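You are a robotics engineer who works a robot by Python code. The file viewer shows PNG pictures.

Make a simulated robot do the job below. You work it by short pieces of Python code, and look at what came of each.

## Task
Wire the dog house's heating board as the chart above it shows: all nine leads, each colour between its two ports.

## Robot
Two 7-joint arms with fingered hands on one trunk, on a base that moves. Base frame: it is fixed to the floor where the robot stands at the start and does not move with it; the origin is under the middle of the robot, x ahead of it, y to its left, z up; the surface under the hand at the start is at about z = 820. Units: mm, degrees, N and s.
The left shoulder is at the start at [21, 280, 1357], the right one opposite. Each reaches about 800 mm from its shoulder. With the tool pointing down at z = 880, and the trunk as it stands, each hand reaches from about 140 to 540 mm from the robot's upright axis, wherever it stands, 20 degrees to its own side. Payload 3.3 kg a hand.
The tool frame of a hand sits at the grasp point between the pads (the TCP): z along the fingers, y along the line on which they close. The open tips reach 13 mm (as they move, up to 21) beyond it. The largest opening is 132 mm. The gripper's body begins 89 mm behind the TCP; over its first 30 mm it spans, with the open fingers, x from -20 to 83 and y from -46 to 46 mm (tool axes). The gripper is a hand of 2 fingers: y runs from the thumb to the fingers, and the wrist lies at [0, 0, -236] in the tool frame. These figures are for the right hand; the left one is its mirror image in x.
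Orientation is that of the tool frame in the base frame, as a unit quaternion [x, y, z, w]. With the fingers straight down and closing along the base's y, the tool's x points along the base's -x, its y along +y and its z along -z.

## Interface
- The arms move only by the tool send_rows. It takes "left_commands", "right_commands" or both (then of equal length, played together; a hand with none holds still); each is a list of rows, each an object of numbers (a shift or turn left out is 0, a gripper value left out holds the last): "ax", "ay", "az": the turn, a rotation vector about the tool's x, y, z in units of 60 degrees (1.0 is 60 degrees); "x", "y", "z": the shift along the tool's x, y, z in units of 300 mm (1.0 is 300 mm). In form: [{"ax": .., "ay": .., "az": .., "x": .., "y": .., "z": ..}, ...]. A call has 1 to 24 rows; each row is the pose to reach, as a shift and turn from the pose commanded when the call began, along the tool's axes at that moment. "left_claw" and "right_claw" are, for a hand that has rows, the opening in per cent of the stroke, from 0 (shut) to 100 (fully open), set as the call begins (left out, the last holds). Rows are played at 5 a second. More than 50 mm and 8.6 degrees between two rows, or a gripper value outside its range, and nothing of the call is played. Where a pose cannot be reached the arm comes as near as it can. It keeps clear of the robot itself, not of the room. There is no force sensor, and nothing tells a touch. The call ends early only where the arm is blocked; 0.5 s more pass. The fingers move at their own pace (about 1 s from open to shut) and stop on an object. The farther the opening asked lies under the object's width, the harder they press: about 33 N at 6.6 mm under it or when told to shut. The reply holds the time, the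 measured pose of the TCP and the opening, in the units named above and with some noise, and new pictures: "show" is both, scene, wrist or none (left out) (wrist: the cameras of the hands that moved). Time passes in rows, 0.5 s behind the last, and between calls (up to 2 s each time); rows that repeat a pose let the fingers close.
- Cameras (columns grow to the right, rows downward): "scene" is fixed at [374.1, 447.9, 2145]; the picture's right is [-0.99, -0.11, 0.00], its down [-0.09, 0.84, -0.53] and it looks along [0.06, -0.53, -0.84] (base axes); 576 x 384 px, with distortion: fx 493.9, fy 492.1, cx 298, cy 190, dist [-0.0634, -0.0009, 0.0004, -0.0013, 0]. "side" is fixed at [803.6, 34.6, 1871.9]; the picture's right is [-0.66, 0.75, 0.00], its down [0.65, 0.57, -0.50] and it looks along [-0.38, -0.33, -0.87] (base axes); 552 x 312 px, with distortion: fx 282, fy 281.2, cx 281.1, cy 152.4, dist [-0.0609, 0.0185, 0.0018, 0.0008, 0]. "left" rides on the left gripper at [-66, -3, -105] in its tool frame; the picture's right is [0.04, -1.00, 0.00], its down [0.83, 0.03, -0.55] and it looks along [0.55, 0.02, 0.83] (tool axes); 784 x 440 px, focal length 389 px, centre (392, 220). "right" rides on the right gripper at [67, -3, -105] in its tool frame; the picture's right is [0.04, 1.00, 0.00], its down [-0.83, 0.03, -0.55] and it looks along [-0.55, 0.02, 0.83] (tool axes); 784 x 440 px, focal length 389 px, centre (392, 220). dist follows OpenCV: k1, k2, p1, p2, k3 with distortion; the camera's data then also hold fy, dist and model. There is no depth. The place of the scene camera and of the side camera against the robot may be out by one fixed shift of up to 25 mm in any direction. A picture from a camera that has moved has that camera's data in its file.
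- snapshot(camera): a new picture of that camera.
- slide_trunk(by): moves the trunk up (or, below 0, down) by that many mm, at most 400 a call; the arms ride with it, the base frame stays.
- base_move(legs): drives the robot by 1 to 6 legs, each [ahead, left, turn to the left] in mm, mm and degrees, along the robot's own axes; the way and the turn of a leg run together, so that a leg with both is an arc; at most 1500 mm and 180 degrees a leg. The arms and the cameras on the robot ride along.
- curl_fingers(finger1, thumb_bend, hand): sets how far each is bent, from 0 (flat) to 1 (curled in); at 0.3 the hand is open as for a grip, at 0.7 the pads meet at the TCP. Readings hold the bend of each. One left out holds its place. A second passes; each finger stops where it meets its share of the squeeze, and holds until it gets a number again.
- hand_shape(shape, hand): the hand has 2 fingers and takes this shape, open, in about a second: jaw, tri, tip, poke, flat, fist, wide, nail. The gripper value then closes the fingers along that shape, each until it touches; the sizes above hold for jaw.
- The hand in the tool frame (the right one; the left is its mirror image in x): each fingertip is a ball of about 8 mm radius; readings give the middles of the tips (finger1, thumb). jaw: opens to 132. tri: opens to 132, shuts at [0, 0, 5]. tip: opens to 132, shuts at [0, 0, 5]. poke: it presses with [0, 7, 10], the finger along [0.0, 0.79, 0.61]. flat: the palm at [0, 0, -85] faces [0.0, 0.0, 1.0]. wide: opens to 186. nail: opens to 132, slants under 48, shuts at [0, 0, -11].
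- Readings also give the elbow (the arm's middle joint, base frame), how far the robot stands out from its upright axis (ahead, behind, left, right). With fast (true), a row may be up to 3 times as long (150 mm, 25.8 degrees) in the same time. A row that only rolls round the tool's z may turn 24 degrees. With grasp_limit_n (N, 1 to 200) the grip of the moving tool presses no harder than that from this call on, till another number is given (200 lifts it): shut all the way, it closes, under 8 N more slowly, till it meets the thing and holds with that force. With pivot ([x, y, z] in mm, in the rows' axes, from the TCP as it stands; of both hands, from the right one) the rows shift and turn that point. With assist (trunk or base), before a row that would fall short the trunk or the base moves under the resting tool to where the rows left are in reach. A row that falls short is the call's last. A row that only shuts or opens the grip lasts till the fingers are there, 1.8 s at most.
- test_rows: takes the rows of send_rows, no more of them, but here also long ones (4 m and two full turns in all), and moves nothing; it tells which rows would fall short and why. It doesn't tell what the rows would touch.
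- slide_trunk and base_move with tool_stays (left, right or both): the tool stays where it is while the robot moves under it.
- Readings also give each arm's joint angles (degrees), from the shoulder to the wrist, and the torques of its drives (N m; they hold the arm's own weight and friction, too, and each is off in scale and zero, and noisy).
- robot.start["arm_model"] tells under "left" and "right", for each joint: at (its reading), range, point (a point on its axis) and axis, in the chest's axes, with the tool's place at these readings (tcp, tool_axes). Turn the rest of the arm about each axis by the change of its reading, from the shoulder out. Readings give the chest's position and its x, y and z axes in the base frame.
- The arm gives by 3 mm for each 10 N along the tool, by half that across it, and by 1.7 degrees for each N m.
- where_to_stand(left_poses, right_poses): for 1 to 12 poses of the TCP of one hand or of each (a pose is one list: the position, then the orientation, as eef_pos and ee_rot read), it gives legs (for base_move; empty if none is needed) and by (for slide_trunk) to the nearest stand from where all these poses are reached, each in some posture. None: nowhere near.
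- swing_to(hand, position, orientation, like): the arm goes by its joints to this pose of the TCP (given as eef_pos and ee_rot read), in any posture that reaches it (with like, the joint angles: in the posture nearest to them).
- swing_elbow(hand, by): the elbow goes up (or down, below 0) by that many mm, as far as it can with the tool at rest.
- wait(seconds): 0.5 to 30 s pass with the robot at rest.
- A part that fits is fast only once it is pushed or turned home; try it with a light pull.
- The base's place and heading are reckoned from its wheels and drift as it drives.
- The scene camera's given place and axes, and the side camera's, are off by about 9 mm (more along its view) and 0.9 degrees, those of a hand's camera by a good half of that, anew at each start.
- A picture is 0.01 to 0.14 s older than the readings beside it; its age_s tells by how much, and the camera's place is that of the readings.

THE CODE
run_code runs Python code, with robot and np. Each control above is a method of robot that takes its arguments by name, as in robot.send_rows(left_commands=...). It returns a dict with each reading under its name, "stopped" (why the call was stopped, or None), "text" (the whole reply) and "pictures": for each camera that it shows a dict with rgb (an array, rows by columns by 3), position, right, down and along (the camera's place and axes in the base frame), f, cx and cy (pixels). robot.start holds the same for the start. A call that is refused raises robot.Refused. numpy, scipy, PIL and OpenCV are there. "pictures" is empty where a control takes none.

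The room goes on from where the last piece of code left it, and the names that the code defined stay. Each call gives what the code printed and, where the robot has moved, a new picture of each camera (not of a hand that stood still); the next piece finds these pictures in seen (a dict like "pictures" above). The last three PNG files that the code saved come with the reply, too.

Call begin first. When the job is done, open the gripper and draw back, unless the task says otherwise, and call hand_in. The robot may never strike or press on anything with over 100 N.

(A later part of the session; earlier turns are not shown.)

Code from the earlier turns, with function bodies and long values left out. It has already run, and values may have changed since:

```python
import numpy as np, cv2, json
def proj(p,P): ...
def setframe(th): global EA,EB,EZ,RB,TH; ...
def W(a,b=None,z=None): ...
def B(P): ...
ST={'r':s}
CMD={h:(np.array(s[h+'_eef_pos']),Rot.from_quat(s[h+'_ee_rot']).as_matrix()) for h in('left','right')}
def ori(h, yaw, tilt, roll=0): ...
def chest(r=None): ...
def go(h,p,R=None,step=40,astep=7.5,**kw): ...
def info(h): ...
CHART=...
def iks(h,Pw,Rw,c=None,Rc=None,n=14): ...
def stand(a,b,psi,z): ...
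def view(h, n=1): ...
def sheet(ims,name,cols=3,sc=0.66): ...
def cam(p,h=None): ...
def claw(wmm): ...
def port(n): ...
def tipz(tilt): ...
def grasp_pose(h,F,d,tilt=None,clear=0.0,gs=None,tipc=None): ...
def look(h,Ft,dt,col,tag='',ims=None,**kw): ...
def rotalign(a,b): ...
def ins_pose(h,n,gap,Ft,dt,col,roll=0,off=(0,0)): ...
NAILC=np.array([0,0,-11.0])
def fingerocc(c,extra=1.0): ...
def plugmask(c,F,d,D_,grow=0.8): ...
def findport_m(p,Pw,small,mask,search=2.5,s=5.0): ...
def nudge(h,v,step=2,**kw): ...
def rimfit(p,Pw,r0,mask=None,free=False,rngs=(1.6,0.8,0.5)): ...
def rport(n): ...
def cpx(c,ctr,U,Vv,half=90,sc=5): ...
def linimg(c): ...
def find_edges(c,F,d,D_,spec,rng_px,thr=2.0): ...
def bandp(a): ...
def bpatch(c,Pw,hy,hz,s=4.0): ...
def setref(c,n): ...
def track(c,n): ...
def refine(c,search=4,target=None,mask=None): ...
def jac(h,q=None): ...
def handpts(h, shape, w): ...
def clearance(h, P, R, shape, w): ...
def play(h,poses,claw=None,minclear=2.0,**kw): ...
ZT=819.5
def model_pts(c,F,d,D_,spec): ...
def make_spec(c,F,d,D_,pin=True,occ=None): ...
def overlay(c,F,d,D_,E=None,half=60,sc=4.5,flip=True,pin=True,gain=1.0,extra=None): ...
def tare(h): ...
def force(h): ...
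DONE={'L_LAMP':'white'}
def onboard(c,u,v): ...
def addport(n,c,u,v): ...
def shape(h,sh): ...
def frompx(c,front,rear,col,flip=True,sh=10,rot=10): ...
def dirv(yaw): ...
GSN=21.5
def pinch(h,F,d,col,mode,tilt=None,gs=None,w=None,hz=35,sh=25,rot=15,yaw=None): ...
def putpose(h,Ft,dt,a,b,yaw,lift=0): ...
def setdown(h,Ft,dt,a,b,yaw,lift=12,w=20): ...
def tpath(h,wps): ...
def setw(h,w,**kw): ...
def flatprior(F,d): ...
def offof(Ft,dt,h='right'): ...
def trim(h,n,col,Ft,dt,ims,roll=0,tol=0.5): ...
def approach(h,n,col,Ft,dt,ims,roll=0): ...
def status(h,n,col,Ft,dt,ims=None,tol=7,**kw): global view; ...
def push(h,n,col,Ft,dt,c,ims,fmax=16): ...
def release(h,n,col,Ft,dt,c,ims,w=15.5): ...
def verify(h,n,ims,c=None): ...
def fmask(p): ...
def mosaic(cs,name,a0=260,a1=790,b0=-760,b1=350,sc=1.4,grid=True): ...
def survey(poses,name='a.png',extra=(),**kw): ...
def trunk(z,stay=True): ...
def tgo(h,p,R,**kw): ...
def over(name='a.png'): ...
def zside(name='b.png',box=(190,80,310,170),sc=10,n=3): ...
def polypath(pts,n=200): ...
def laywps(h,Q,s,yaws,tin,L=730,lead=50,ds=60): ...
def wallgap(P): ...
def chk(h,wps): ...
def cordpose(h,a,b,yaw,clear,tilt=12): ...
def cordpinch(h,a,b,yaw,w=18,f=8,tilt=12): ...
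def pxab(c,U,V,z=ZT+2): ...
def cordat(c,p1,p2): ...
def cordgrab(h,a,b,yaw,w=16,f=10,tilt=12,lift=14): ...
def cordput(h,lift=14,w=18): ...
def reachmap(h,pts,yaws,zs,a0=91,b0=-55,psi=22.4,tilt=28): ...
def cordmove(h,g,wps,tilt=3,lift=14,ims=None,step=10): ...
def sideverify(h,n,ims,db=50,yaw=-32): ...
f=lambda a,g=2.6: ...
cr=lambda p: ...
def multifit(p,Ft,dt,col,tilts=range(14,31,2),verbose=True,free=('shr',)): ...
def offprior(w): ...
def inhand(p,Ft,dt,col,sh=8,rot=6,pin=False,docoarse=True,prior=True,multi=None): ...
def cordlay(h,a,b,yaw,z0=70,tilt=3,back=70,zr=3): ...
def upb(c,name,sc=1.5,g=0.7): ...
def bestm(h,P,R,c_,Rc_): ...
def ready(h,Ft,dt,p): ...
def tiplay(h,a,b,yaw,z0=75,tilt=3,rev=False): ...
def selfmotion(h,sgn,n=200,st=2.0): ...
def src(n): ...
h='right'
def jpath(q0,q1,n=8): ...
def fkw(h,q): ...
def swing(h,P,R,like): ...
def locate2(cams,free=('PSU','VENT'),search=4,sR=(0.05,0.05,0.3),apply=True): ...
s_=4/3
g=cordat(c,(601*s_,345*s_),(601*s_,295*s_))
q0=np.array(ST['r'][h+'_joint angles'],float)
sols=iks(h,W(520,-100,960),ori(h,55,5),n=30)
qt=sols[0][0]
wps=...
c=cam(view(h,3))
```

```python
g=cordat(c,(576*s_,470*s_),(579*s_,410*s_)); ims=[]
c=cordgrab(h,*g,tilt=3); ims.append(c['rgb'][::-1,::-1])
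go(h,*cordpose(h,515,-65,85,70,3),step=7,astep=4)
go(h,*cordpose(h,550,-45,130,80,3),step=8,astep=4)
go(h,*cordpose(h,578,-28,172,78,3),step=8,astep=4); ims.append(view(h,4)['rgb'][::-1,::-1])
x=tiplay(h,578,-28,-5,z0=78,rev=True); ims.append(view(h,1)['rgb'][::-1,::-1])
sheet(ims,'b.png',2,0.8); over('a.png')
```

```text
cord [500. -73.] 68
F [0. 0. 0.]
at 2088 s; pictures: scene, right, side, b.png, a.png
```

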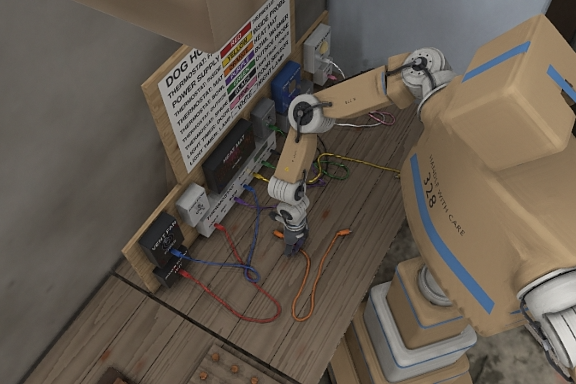

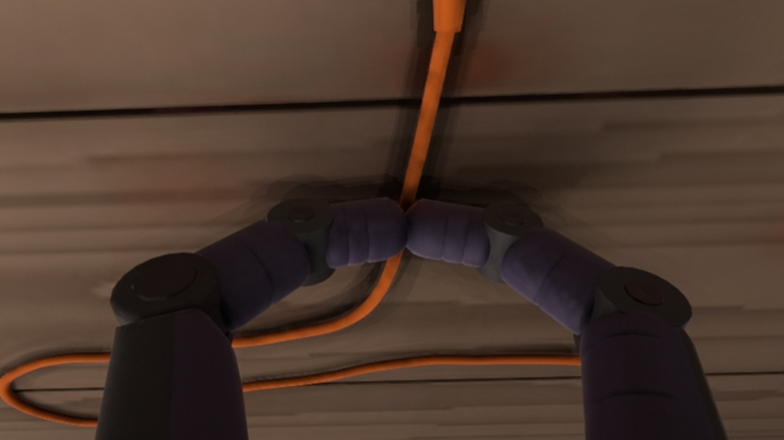

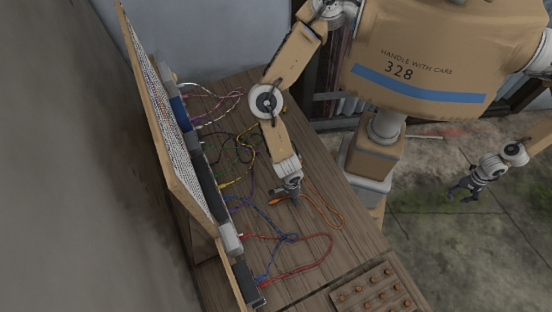

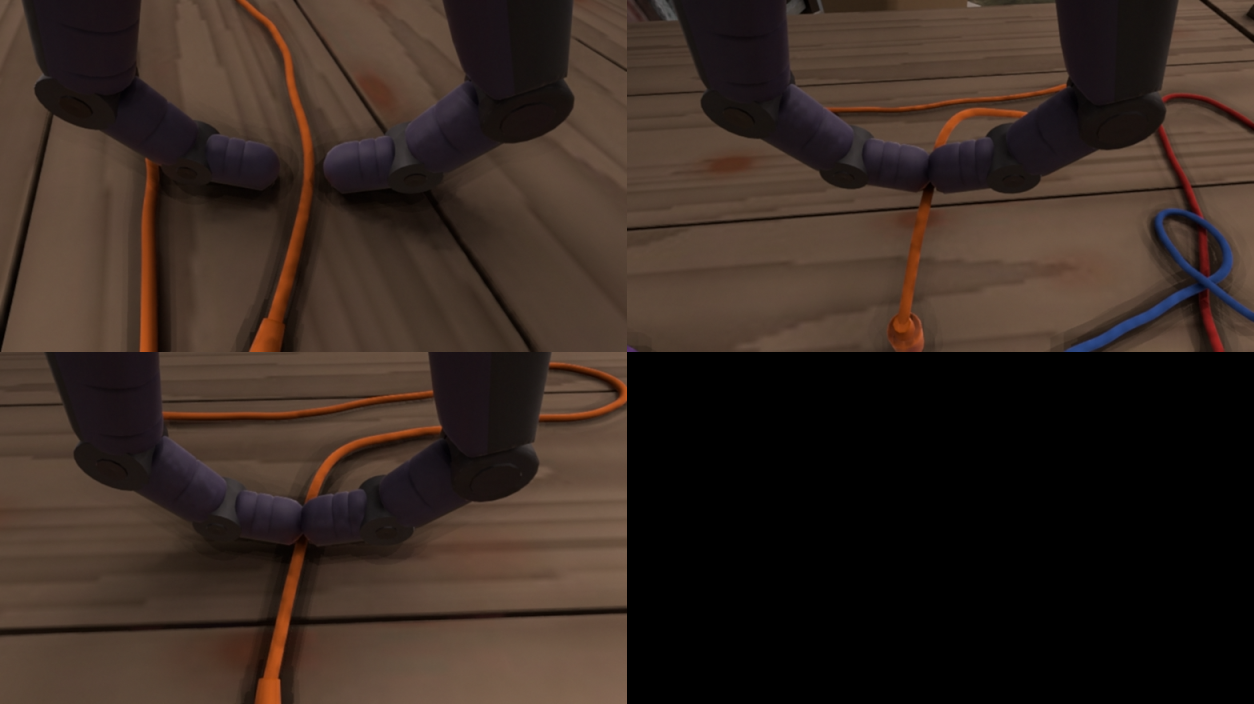

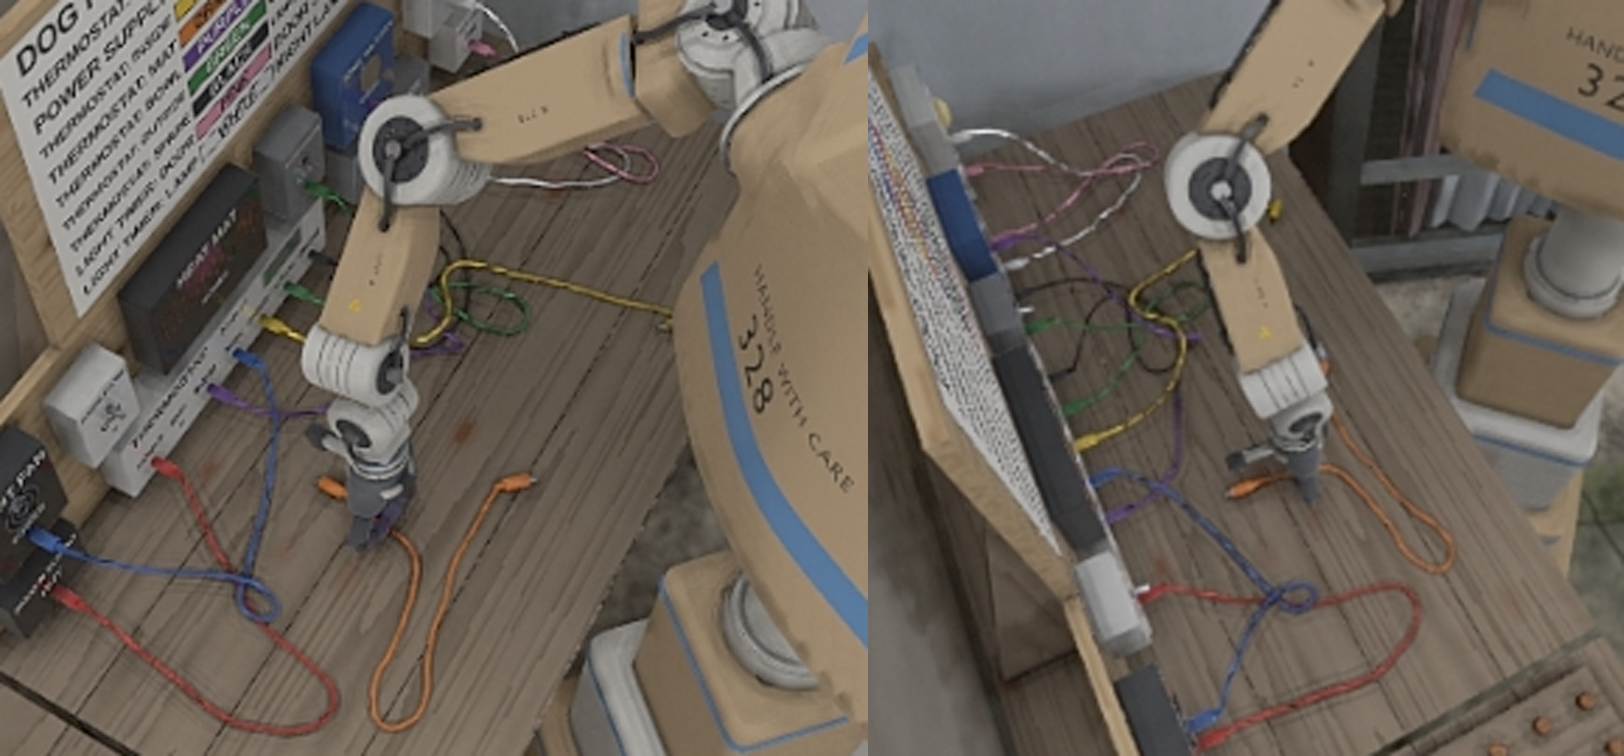

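```python
go(h,*cordpose(h,x[0],x[1],175,3,3),step=4); play(h,[CMD[h]]*4,claw=claw(26)); go(h,CMD[h][0]+EZ*70,step=10)
tgo(h,W(525,-25,905),ori(h,90,5)); tgo(h,W(535,-30,900),ori(h,0,15)); c=cam(view(h,3)); upb(c,'a.png',1.5,0.85); info(h)
```

```text
right abz [534.  -27.5 901.9] cmd [535. -30. 900.] w 25.8 q [39.3, 35.7, -75.0, 90.4, -68.0, -54.3, 85.6] elbow [ 529. -225. 1257.] t 2098.5
at 2099 s; pictures: scene, right, side, a.png
```

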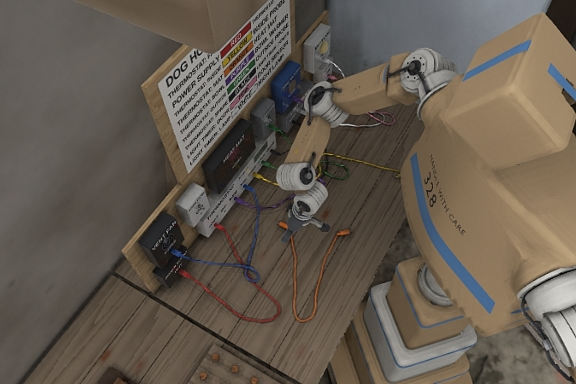

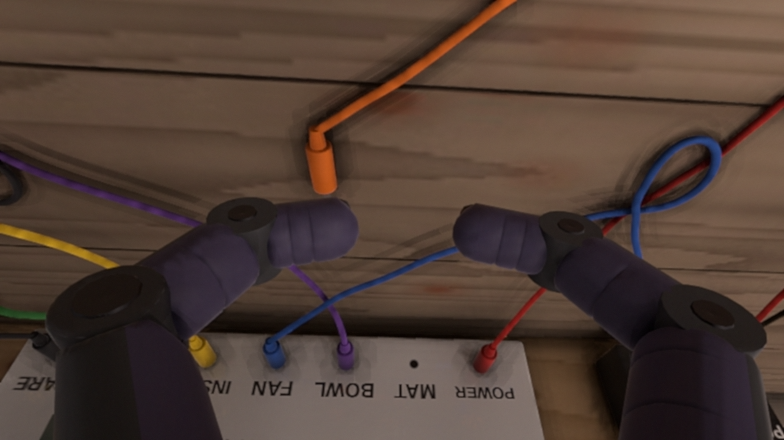

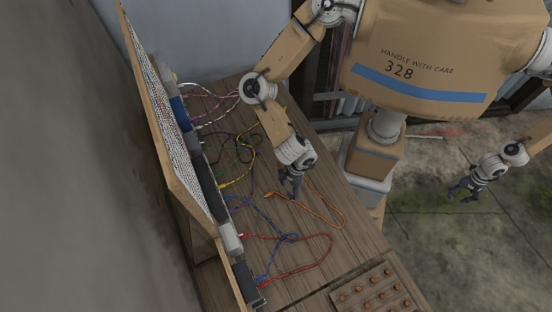

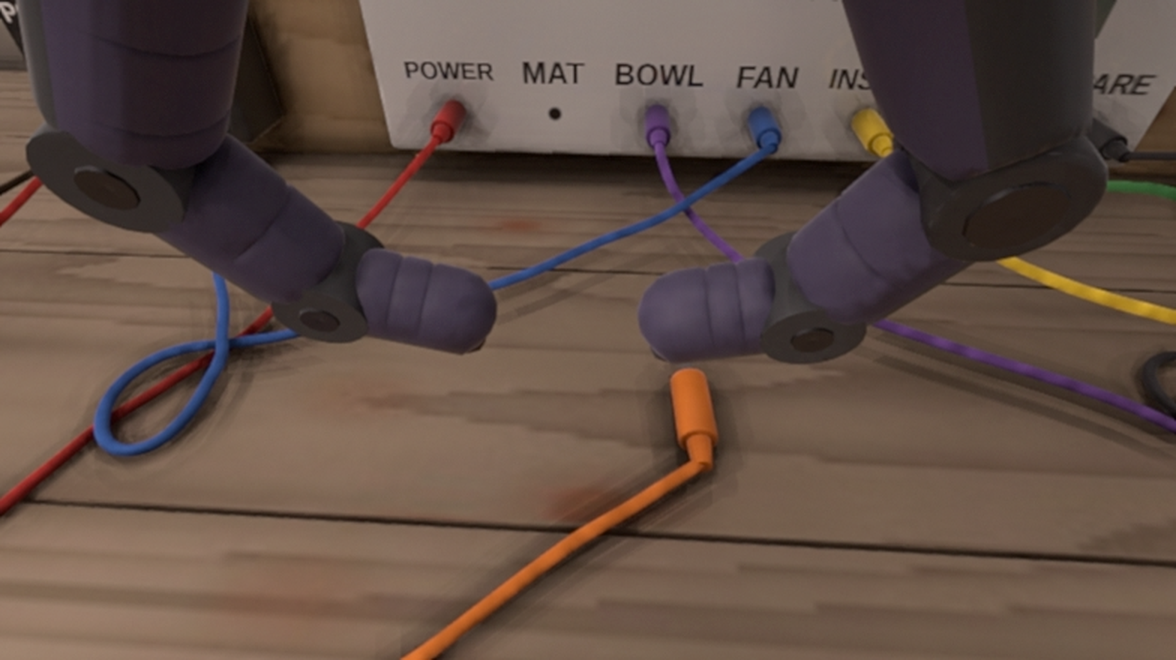

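```python
col='orange'; n='T_MAT'; assert n in CHART[col]
F,d=frompx(c,(689*s_,377*s_),(698*s_,440*s_),col)
trunk(1415)
chk(h,[grasp_pose(h,F,d,28,35,gs=GSN,tipc=NAILC),grasp_pose(h,F,d,28,0,gs=GSN,tipc=NAILC),(W(685,-4,884),ori(h,0,28)),(W(735,-4,870),ori(h,0,28))])
Ft,dt,ims=pinch(h,F,d,col,'nail')
go(h,CMD[h][0]+W(8,5,50),step=8); go(h,W(685,B(port(n))[1],884),ori(h,0,28),step=10)
Ft,dt,p=look(h,Ft,dt,col,'at board',ims); print('ready',ready(h,Ft,dt,p)); sheet(ims,'a.png',4,0.75)
```

```text
orange F [597.9 -65.5 826. ] yaw 2.3 pitch 0.7 n 95 inl 92 med 0.15
chest z 1417.7
[582. -66. 856.] e 0.0 m 45 [ 37.  43. -87.  91. -38. -63.  67.] elbow [ 528. -256. 1236.] wall 544 709
[582. -66. 821.] e 0.0 m 54 [ 37.  39. -93.  82. -27. -59.  61.] elbow [ 519. -243. 1224.] wall 554 709
[685.  -4. 884.] e 0.0 m 38 [ 46.  35. -77.  68. -45. -50.  56.] elbow [ 538. -201. 1250.] wall 600 799
[735.  -4. 870.] e 0.0 m 46 [ 49.  31. -79.  49. -37. -39.  45.] elbow [ 534. -176. 1251.] wall 623 812
every row is in reach
hover F [597.6 -64.  825.8] yaw 2.3 pitch 1.0 n 95 inl 77 med 0.14
near F [596.8 -65.3 825.8] yaw 2.3 pitch 0.4 n 89 inl 77 med 0.13
down: along -1.5 side 0.1 up 4.3 z 830.3 lag -1.7 F [ 0.  1. -5.]
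held (w0 9.4) Ft [-18.3   -1.26   3.99] tilt 26.8 side -1.0 gs 23.0 off [2.3 0.2 4.5] n 65 inl 49 med 0.17 w 6.4
at board Ft [-18.35  -1.15   3.54] tilt 25.6 side -0.7 gs 22.8 off [2.2 0.2 4.6] n 65 inl 50 med 0.21 w 6.5
ready True
at 2116 s; pictures: scene, right, left, side, a.png
```

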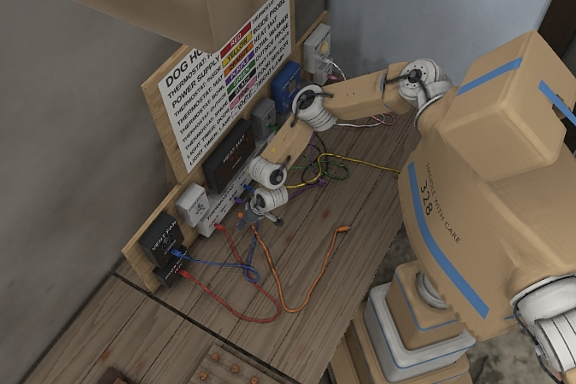

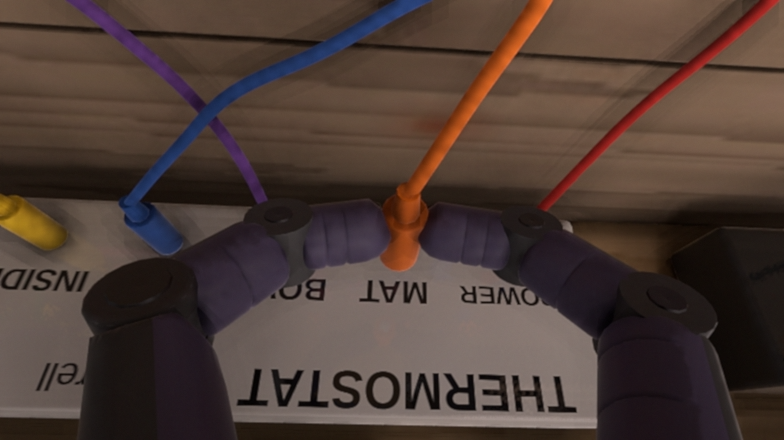

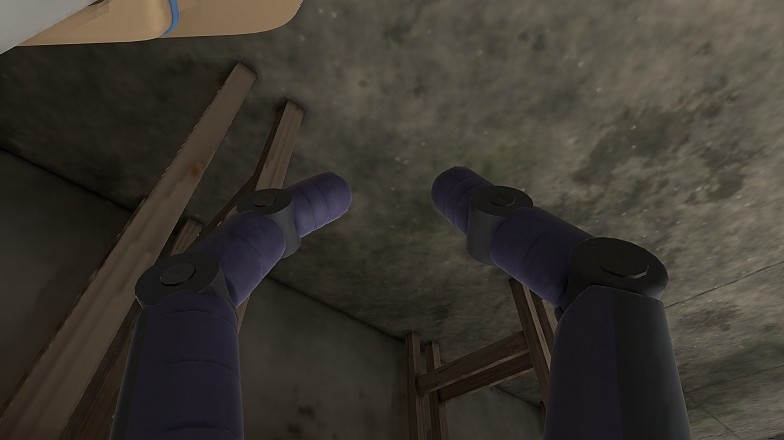

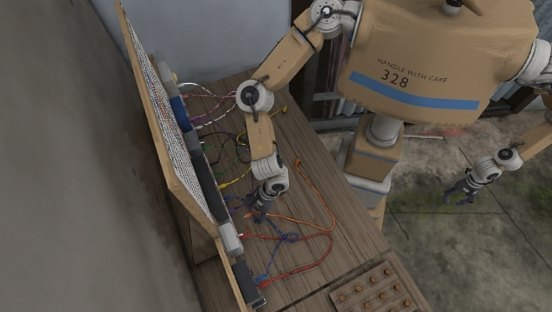

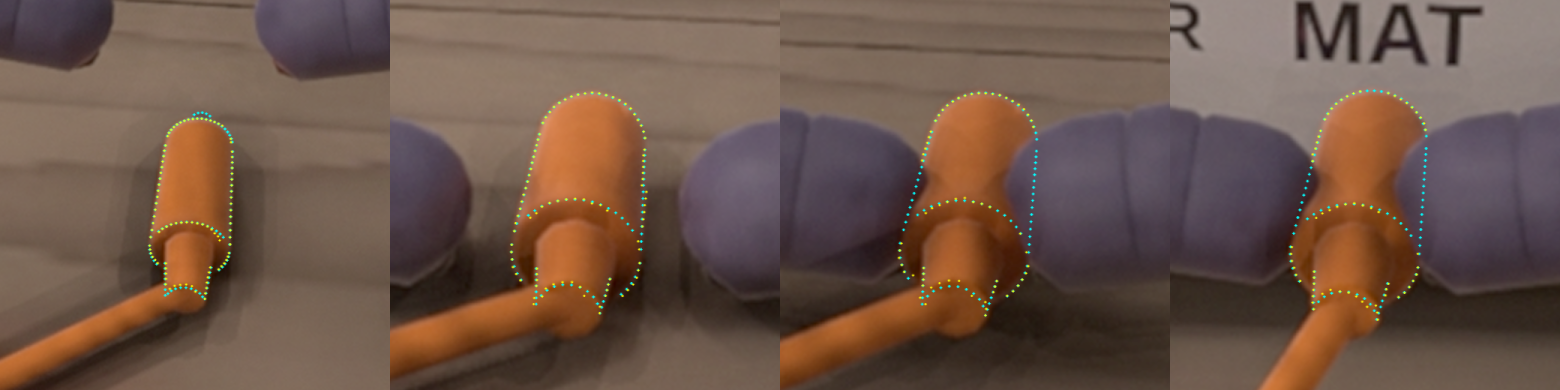

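```python
ims=[]
Ft,dt,c,e=approach(h,n,col,Ft,dt,ims)
if np.hypot(e[1],e[2])<0.8:
    Ft,dt,c,e,ok=push(h,n,col,Ft,dt,c,ims)
sheet(ims,'a.png',3,1)
```

```text
TIP [-25.8   0.4   0.5] y/p -0.2 0.6 | tilt 24.7 gs 22.8 off 5.3 fit 42/64 w 6.2 | 1 (0.98, 46, 0) res 1.2 lag [-0.1 -0.4 -0.3] F [-1. -0.  1.]
 TIP [-21.6  -0.2  -0.8] y/p -0.2 -0.7 | tilt 25.7 gs 23.2 off 5.0 fit 42/52 w 6.2 | 1 (0.97, 48, 0) res 1.0 lag [ 0.7 -0.3  0.4] F [-0. -0. -0.]
 TIP [-8.5 -0.2  0.5] y/p -0.5 1.2 | tilt 24.2 gs 22.7 off 5.2 fit 42/62 w 6.2 | 0 (0.98, 25, 3) res 1.1 lag [ 0.9 -0.5  0.3] F [-0.  0.  1.]
 TIP [-3.3  0.5  0.5] y/p -0.4 1.2 | tilt 24.2 gs 22.7 off 5.3 fit 51/63 w 6.2 | 0 (None, None, 3) res 2.0 lag [ 0.7 -0.9  0.1] F [-0. -0.  1.]
 TIP [-1.9 -0.1 -0.5] y/p -0.4 1.3 | tilt 24.1 gs 22.7 off 5.3 fit 52/67 w 6.2 | 0 (None, 13, 3) res 0.7 lag [ 0.3 -0.5  1. ] F [0. 0. 0.]
 TIP [-5.4  0.3  0.3] y/p 0.2 0.6 | tilt 24.0 gs 22.6 off 5.3 fit 50/65 w 6.2 | 0 (0.96, 19, 3) res 1.0 lag [-0.4 -0.8  1. ] F [ 0.  0. -1.]
 TIP [-3.8  0.1  0.6] y/p 0.4 0.7 | tilt 23.9 gs 22.6 off 5.3 fit 53/64 w 6.2 | 0 (None, None, 3) res 1.3 lag [-0.2 -0.7  0.6] F [ 0. -0.  0.]
 TIP [-3.5 -0.2  0.2] y/p 0.4 0.7 | tilt 23.8 gs 22.6 off 5.3 fit 54/64 w 6.2 | 0 (None, 14, 3) res 1.4 lag [ 0.5 -0.4  0.9] F [0. 0. 1.]
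 TIP [-2.  -0.3 -0. ] y/p 0.2 0.8 | tilt 23.9 gs 22.6 off 5.3 fit 51/64 w 6.2 | 0 (None, None, 3) res 1.6 lag [ 0.  -0.3  1. ] F [ 1.  0. -1.]
depth/force -0.6/-1 0.0/-1 1.4/1 1.8/1 3.5/3 4.0/4 5.7/6 5.9/8 6.6/10 9.8/8 10.8/10 10.8/12 11.0/16 11.0/17
TIP [11.   0.5 -0.7] y/p -0.0 1.5 | tilt 22.8 gs 22.2 off 5.4 fit 46/62 w 6.1 | 0 (None, None, 3) res 1.0 lag [ 8.6 -1.2  2. ] F [17.  1.  1.]
seated 11.0 of 9.25
at 2141 s; pictures: scene, right, side, a.png
```

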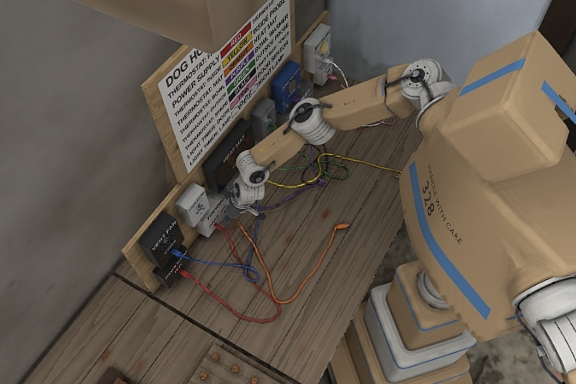

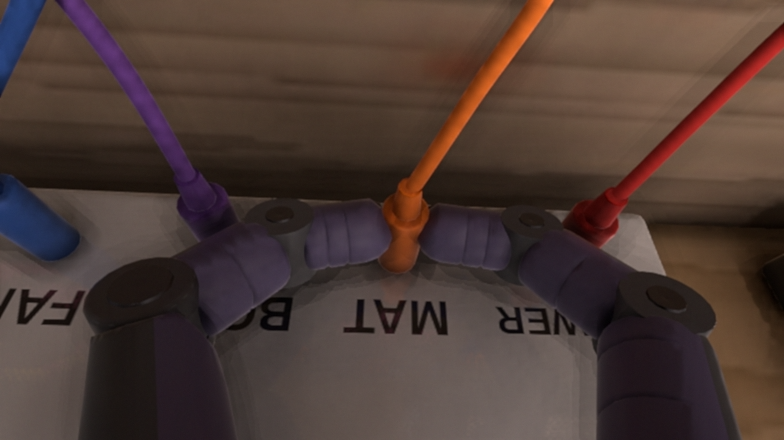

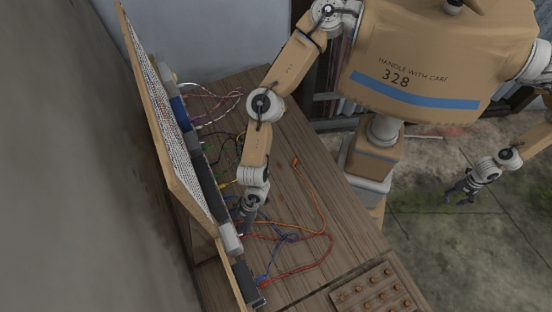

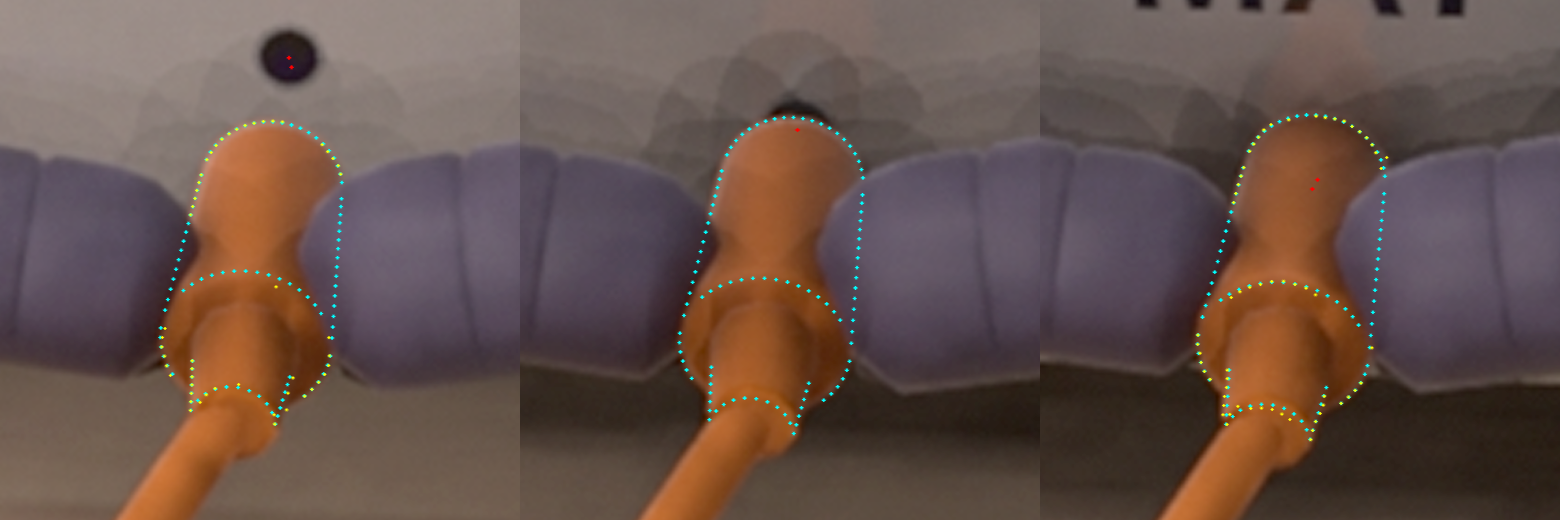

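```python
ims=[]
release(h,n,col,Ft,dt,c,ims); sideverify(h,n,ims,db=-50,yaw=32); sheet(ims,'a.png',3,1); print(len(DONE))
go(h,CMD[h][0]+W(-60,0,35)); trunk(1445); tgo(h,W(440,-90,905),ori(h,70,-5)); setw(h,24); c=cam(view(h,3)); upb(c,'b.png',1.5,0.85); info(h)
```

```text
pull TIP [10.3  0.   0.1] y/p -0.2 1.7 | tilt 22.8 gs 22.6 off 5.7 fit 47/64 w 4.9 | 0 (None, None, 3) res 2.0 lag [-0.5 -0.6  0.9] F [-3. -2.  3.]
T_MAT orange gap to face 1.90 fit 70 92 ports 0
16
chest z 1445.4
right abz [439.9 -91.2 906.9] cmd [440. -90. 905.] w 20.9 q [51.9, 39.8, -99.9, 104.4, -66.1, -33.5, 36.0] elbow [ 556. -217. 1294.] t 2159.6
at 2160 s; pictures: scene, right, left, side, a.png, b.png
```

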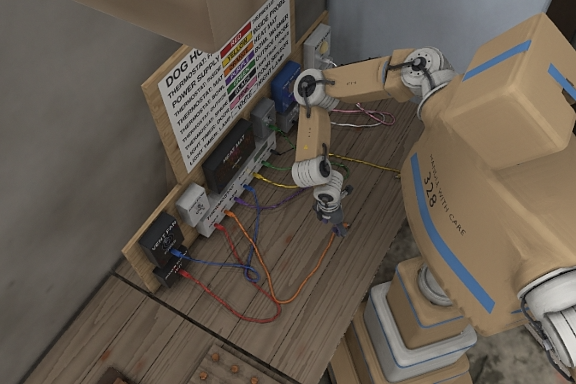

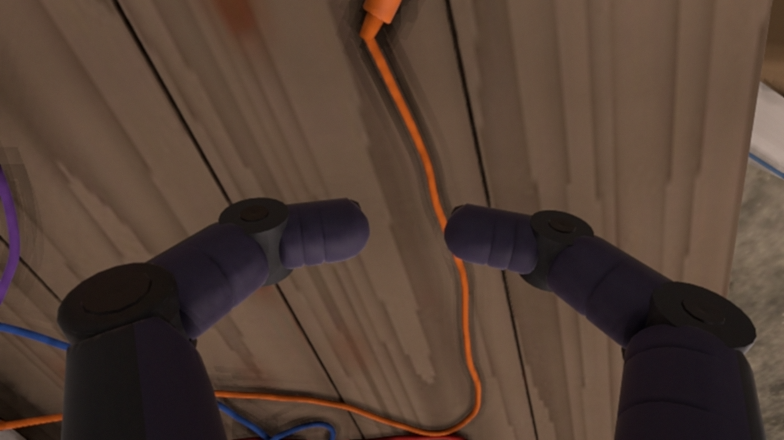

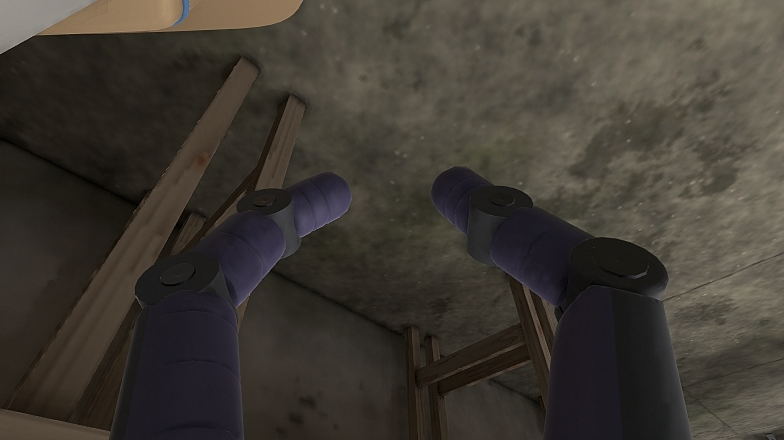

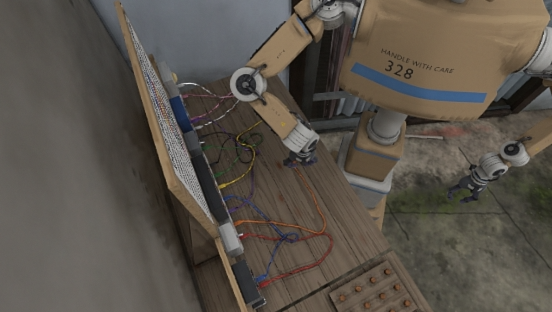

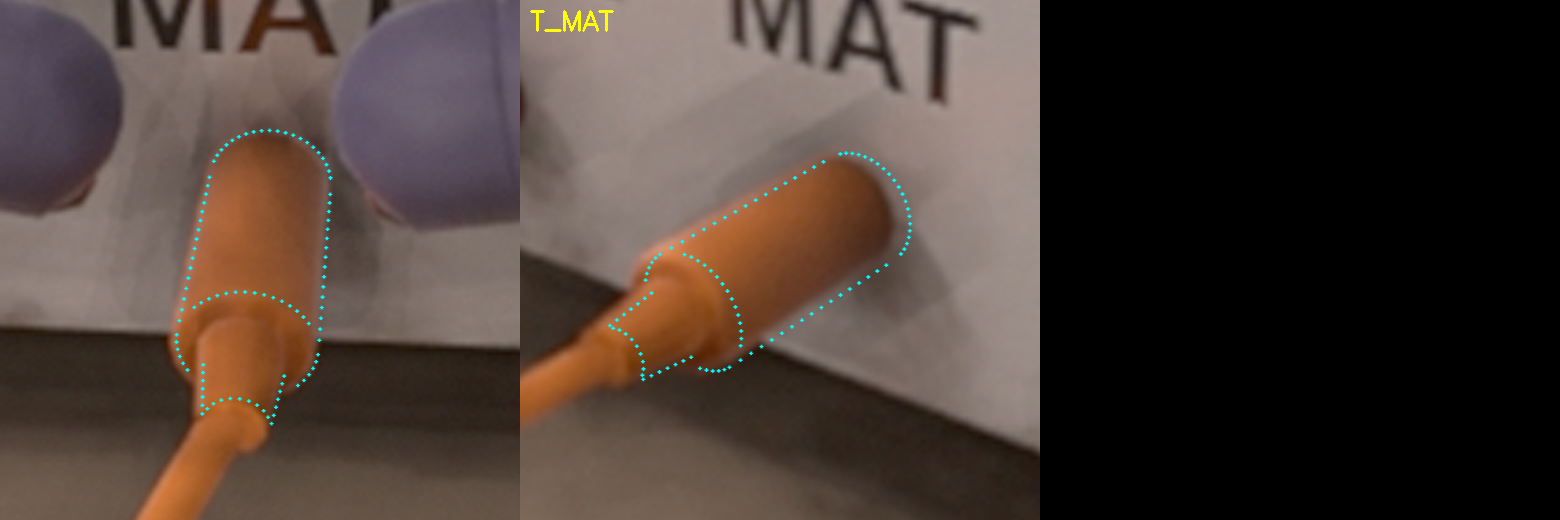

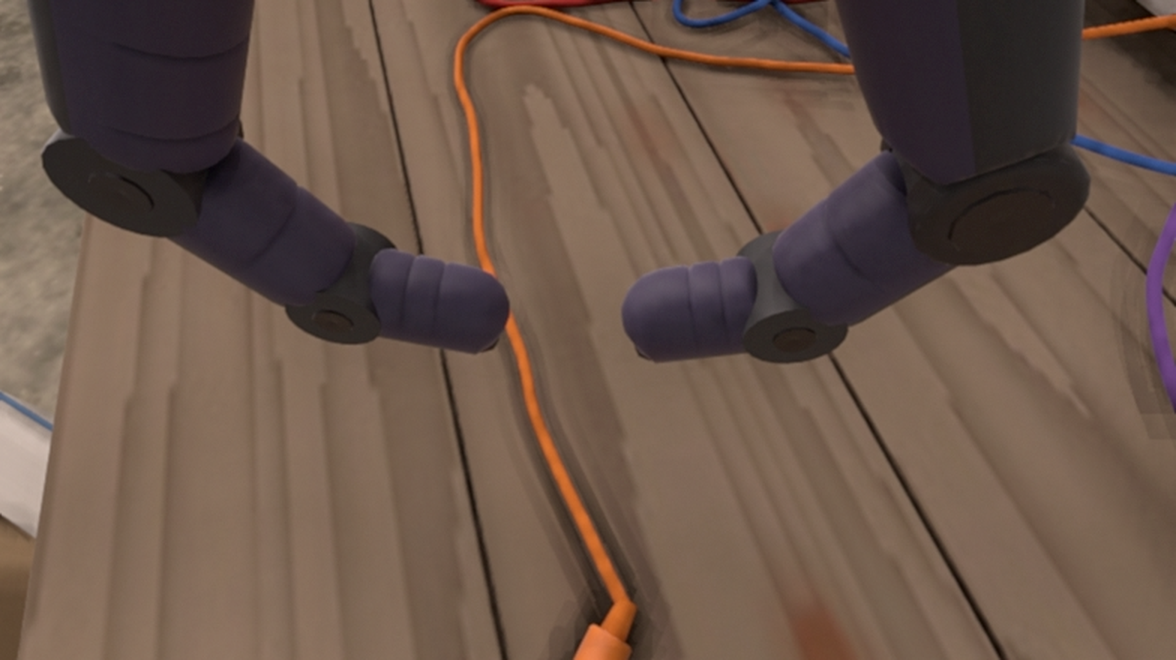

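```python
print('hinge',pxab(c,625*s_,603*s_).round(0))
g=cordat(c,(560*s_,474*s_),(541*s_,428*s_)); ims=[]
wps=[cordpose(h,*g,0,3),cordpose(h,470,-85,105,72,3),cordpose(h,520,-70,140,80,3),cordpose(h,560,-60,175,78,3)]
print(tpath(h,wps))
c=cordgrab(h,*g,tilt=3); ims.append(c['rgb'][::-1,::-1])
go(h,*cordpose(h,g[0]+5,g[1]-8,g[2],55,3),step=7,astep=4)
for P,R in wps[1:]: go(h,P,R,step=8,astep=4)
ims.append(view(h,4)['rgb'][::-1,::-1])
x=tiplay(h,560,-60,-3,z0=78,rev=True); ims.append(view(h,1)['rgb'][::-1,::-1])
go(h,*cordpose(h,x[0],x[1],177,3,3),step=4); play(h,[CMD[h]]*4,claw=claw(26)); go(h,CMD[h][0]+EZ*70,step=10)
tgo(h,W(510,-65,905),ori(h,90,5)); tgo(h,W(520,-70,900),ori(h,0,15)); c=cam(view(h,3)); upb(c,'a.png',1.5,0.85); sheet(ims,'b.png',2,0.8); info(h)
```

```text
hinge [ 440. -134.]
cord [431. -83.] 96
every row is in reach
F [ 0. -0. -1.]
right abz [520.3 -71.4 901.4] cmd [520. -70. 900.] w 25.2 q [41.4, 41.9, -85.3, 100.0, -64.9, -54.2, 93.1] elbow [ 538. -243. 1271.] t 2193.6
at 2194 s; pictures: scene, right, side, a.png, b.png
```

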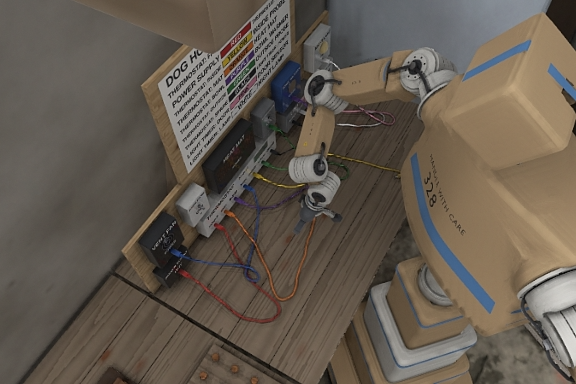

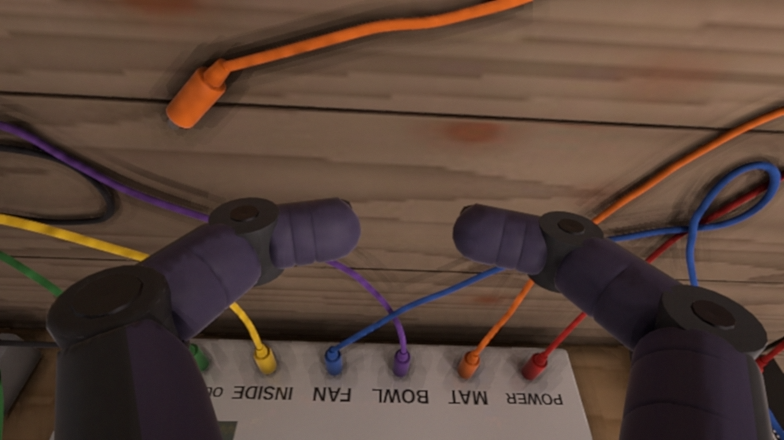

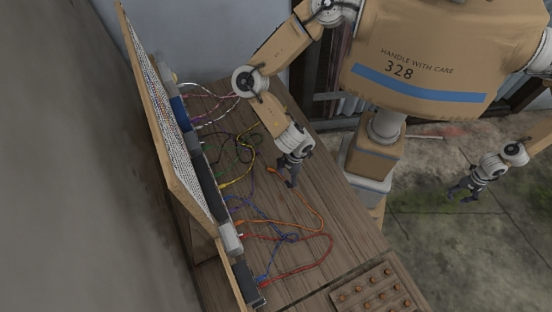

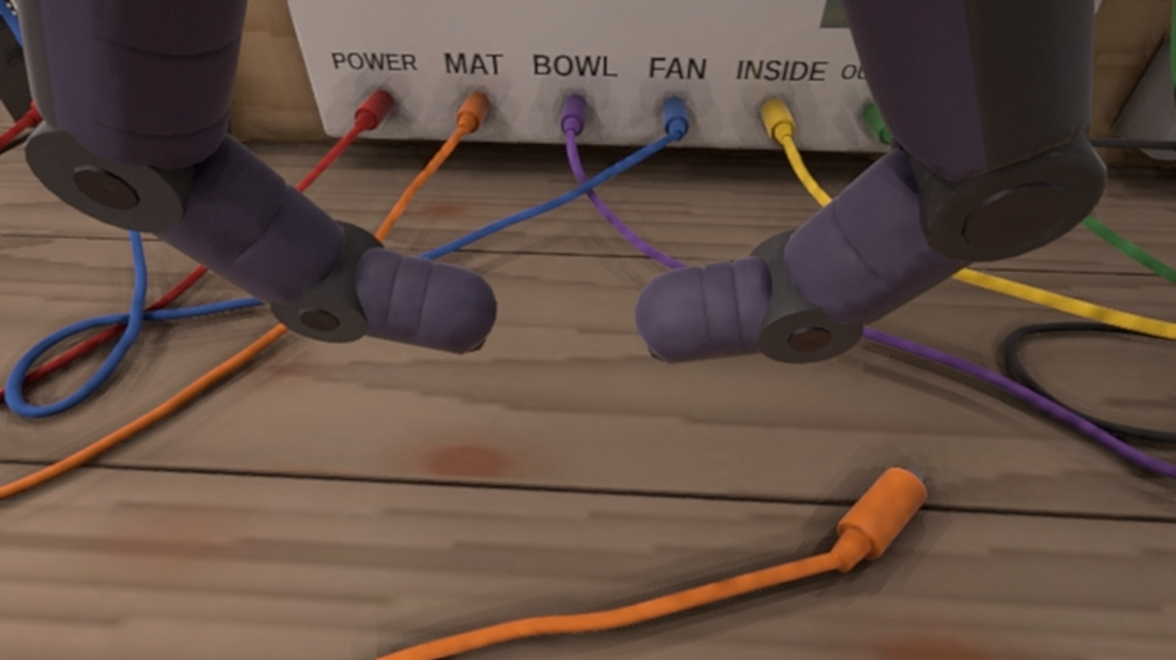

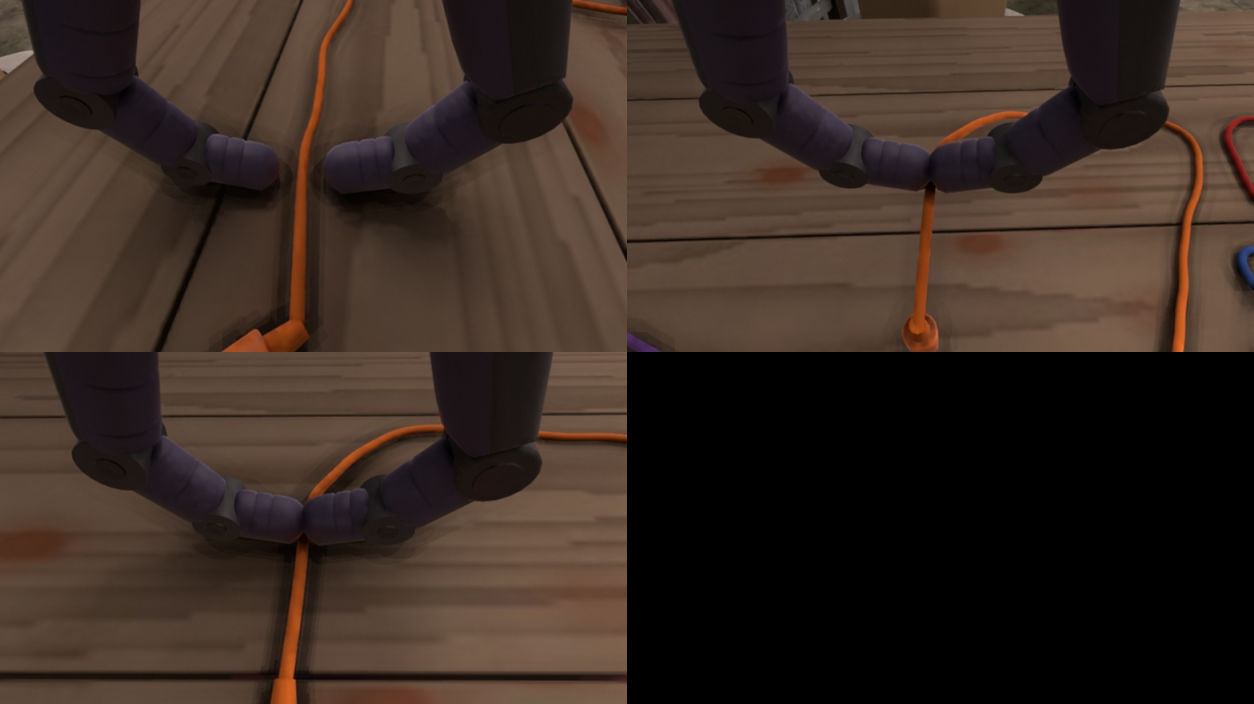

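```python
n='MAT'; assert n in CHART[col]
F,d=frompx(c,(903*s_,485*s_),(860*s_,537*s_),col)
P,R=grasp_pose(h,F,d,28,0,gs=GSN,tipc=NAILC)
print([round(bestm(h,P,R,*stand(*s))) for s in [(97,-53,45,1410),(97,-53,45,1445),(97,-53,45,1470)]])
chk(h,[(P+EZ*35,R),(P,R),(P+EZ*60,R),(W(610,-115,950),ori(h,-15,28)),(W(685,-99,1004),ori(h,0,28)),(W(735,-99,990),ori(h,0,28))])
```

```text
orange F [ 540.1 -171.8  826.2] yaw -46.6 pitch 1.3 n 101 inl 90 med 0.08
[29, 39, 46]
[ 529. -160.  856.] e 0.0 m 7 [ 28.  33. -71.  77. -77. -65. 132.] elbow [ 490. -236. 1224.] wall 553 695
[ 529. -160.  821.] e 0.0 m 24 [ 27.  31. -75.  69. -60. -63. 118.] elbow [ 481. -233. 1216.] wall 554 695
[ 529. -160.  881.] e 0.0 m 8 [  2.  25. -22.  86. -76. -92.  98.] elbow [ 409. -284. 1181.] wall 487 695
[ 610. -115.  950.] e 0.0 m 15 [  2.  31. -13. 101. -69. -86.  55.] elbow [ 433. -307. 1197.] wall 470 701
[ 685.  -99. 1004.] e 0.0 m 6 [  8.  29.   6.  99. -77. -80.  29.] elbow [ 449. -287. 1201.] wall 493 707
[735. -99. 990.] e 0.0 m 27 [ 14.  39.  -8.  87. -57. -68.  19.] elbow [ 487. -301. 1233.] wall 490 720
every row is in reach
at 2194 s; pictures: scene, side
```

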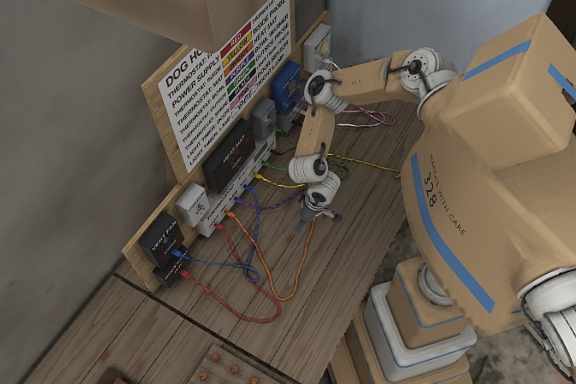

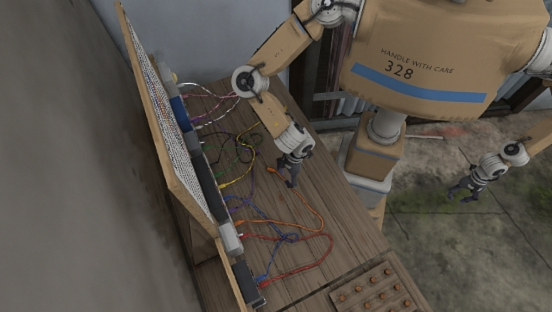

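```python
trunk(1468)
tgo(h,P+EZ*60,R,step=15,astep=5); info(h)
Ft,dt,ims=pinch(h,F,d,col,'nail')
go(h,CMD[h][0]+EZ*30,step=8)
Ft,dt,p=look(h,Ft,dt,col,'up',ims); sheet(ims,'a.png',4,0.75); info(h)
wps=[(W(560,-135,900),ori(h,-20,28)),(W(620,-110,960),ori(h,0,28)),(W(685,-99,1004),ori(h,0,28))]
chk(h,wps+[(W(735,-99,990),ori(h,0,24))])
```

```text
chest z 1464.9
right abz [ 527.7 -158.8  881.2] cmd [ 528.9 -160.   881. ] w 25.2 q [29.2, 32.4, -72.4, 78.7, -82.6, -64.5, 139.1] elbow [ 495. -236. 1244.] t 2197.0
hover F [ 540.3 -172.   825.9] yaw -46.6 pitch 1.2 n 97 inl 80 med 0.10
near F [ 540.9 -172.   825.9] yaw -46.8 pitch 1.3 n 94 inl 75 med 0.14
down: along -1.5 side -1.1 up 5.2 z 831.7 lag -1.8 F [ 2. -0. -5.]
held (w0 10.4) Ft [-17.59  -0.64   3.78] tilt 26.9 side -0.6 gs 22.3 off [ 2.3 -0.1  4.6] n 62 inl 49 med 0.16 w 7.1
up Ft [-17.54  -0.65   3.67] tilt 26.3 side -0.7 gs 22.2 off [ 2.3 -0.1  4.7] n 57 inl 45 med 0.17 w 7.1
right abz [ 531.8 -161.3  857.7] cmd [ 530.4 -161.7  858.5] w 7.1 q [28.8, 32.1, -75.8, 73.1, -68.7, -62.7, 127.8] elbow [ 492. -237. 1244.] t 2209.1
[ 560. -135.  900.] e 0.0 m 23 [ 33.  42. -82.  91. -61. -66. 104.] elbow [ 518. -261. 1275.] wall 536 679
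[ 620. -110.  960.] e 0.0 m 32 [ 44.  55. -87. 102. -51. -59.  78.] elbow [ 553. -293. 1334.] wall 515 680
[ 685.  -99. 1004.] e 0.0 m 25 [ 51.  58. -81.  97. -58. -50.  74.] elbow [ 566. -293. 1361.] wall 517 707
[735. -99. 990.] e 0.0 m 31 [ 53.  56. -81.  80. -52. -37.  59.] elbow [ 569. -281. 1361.] wall 530 724
every row is in reach
at 2209 s; pictures: scene, right, left, side, a.png
```

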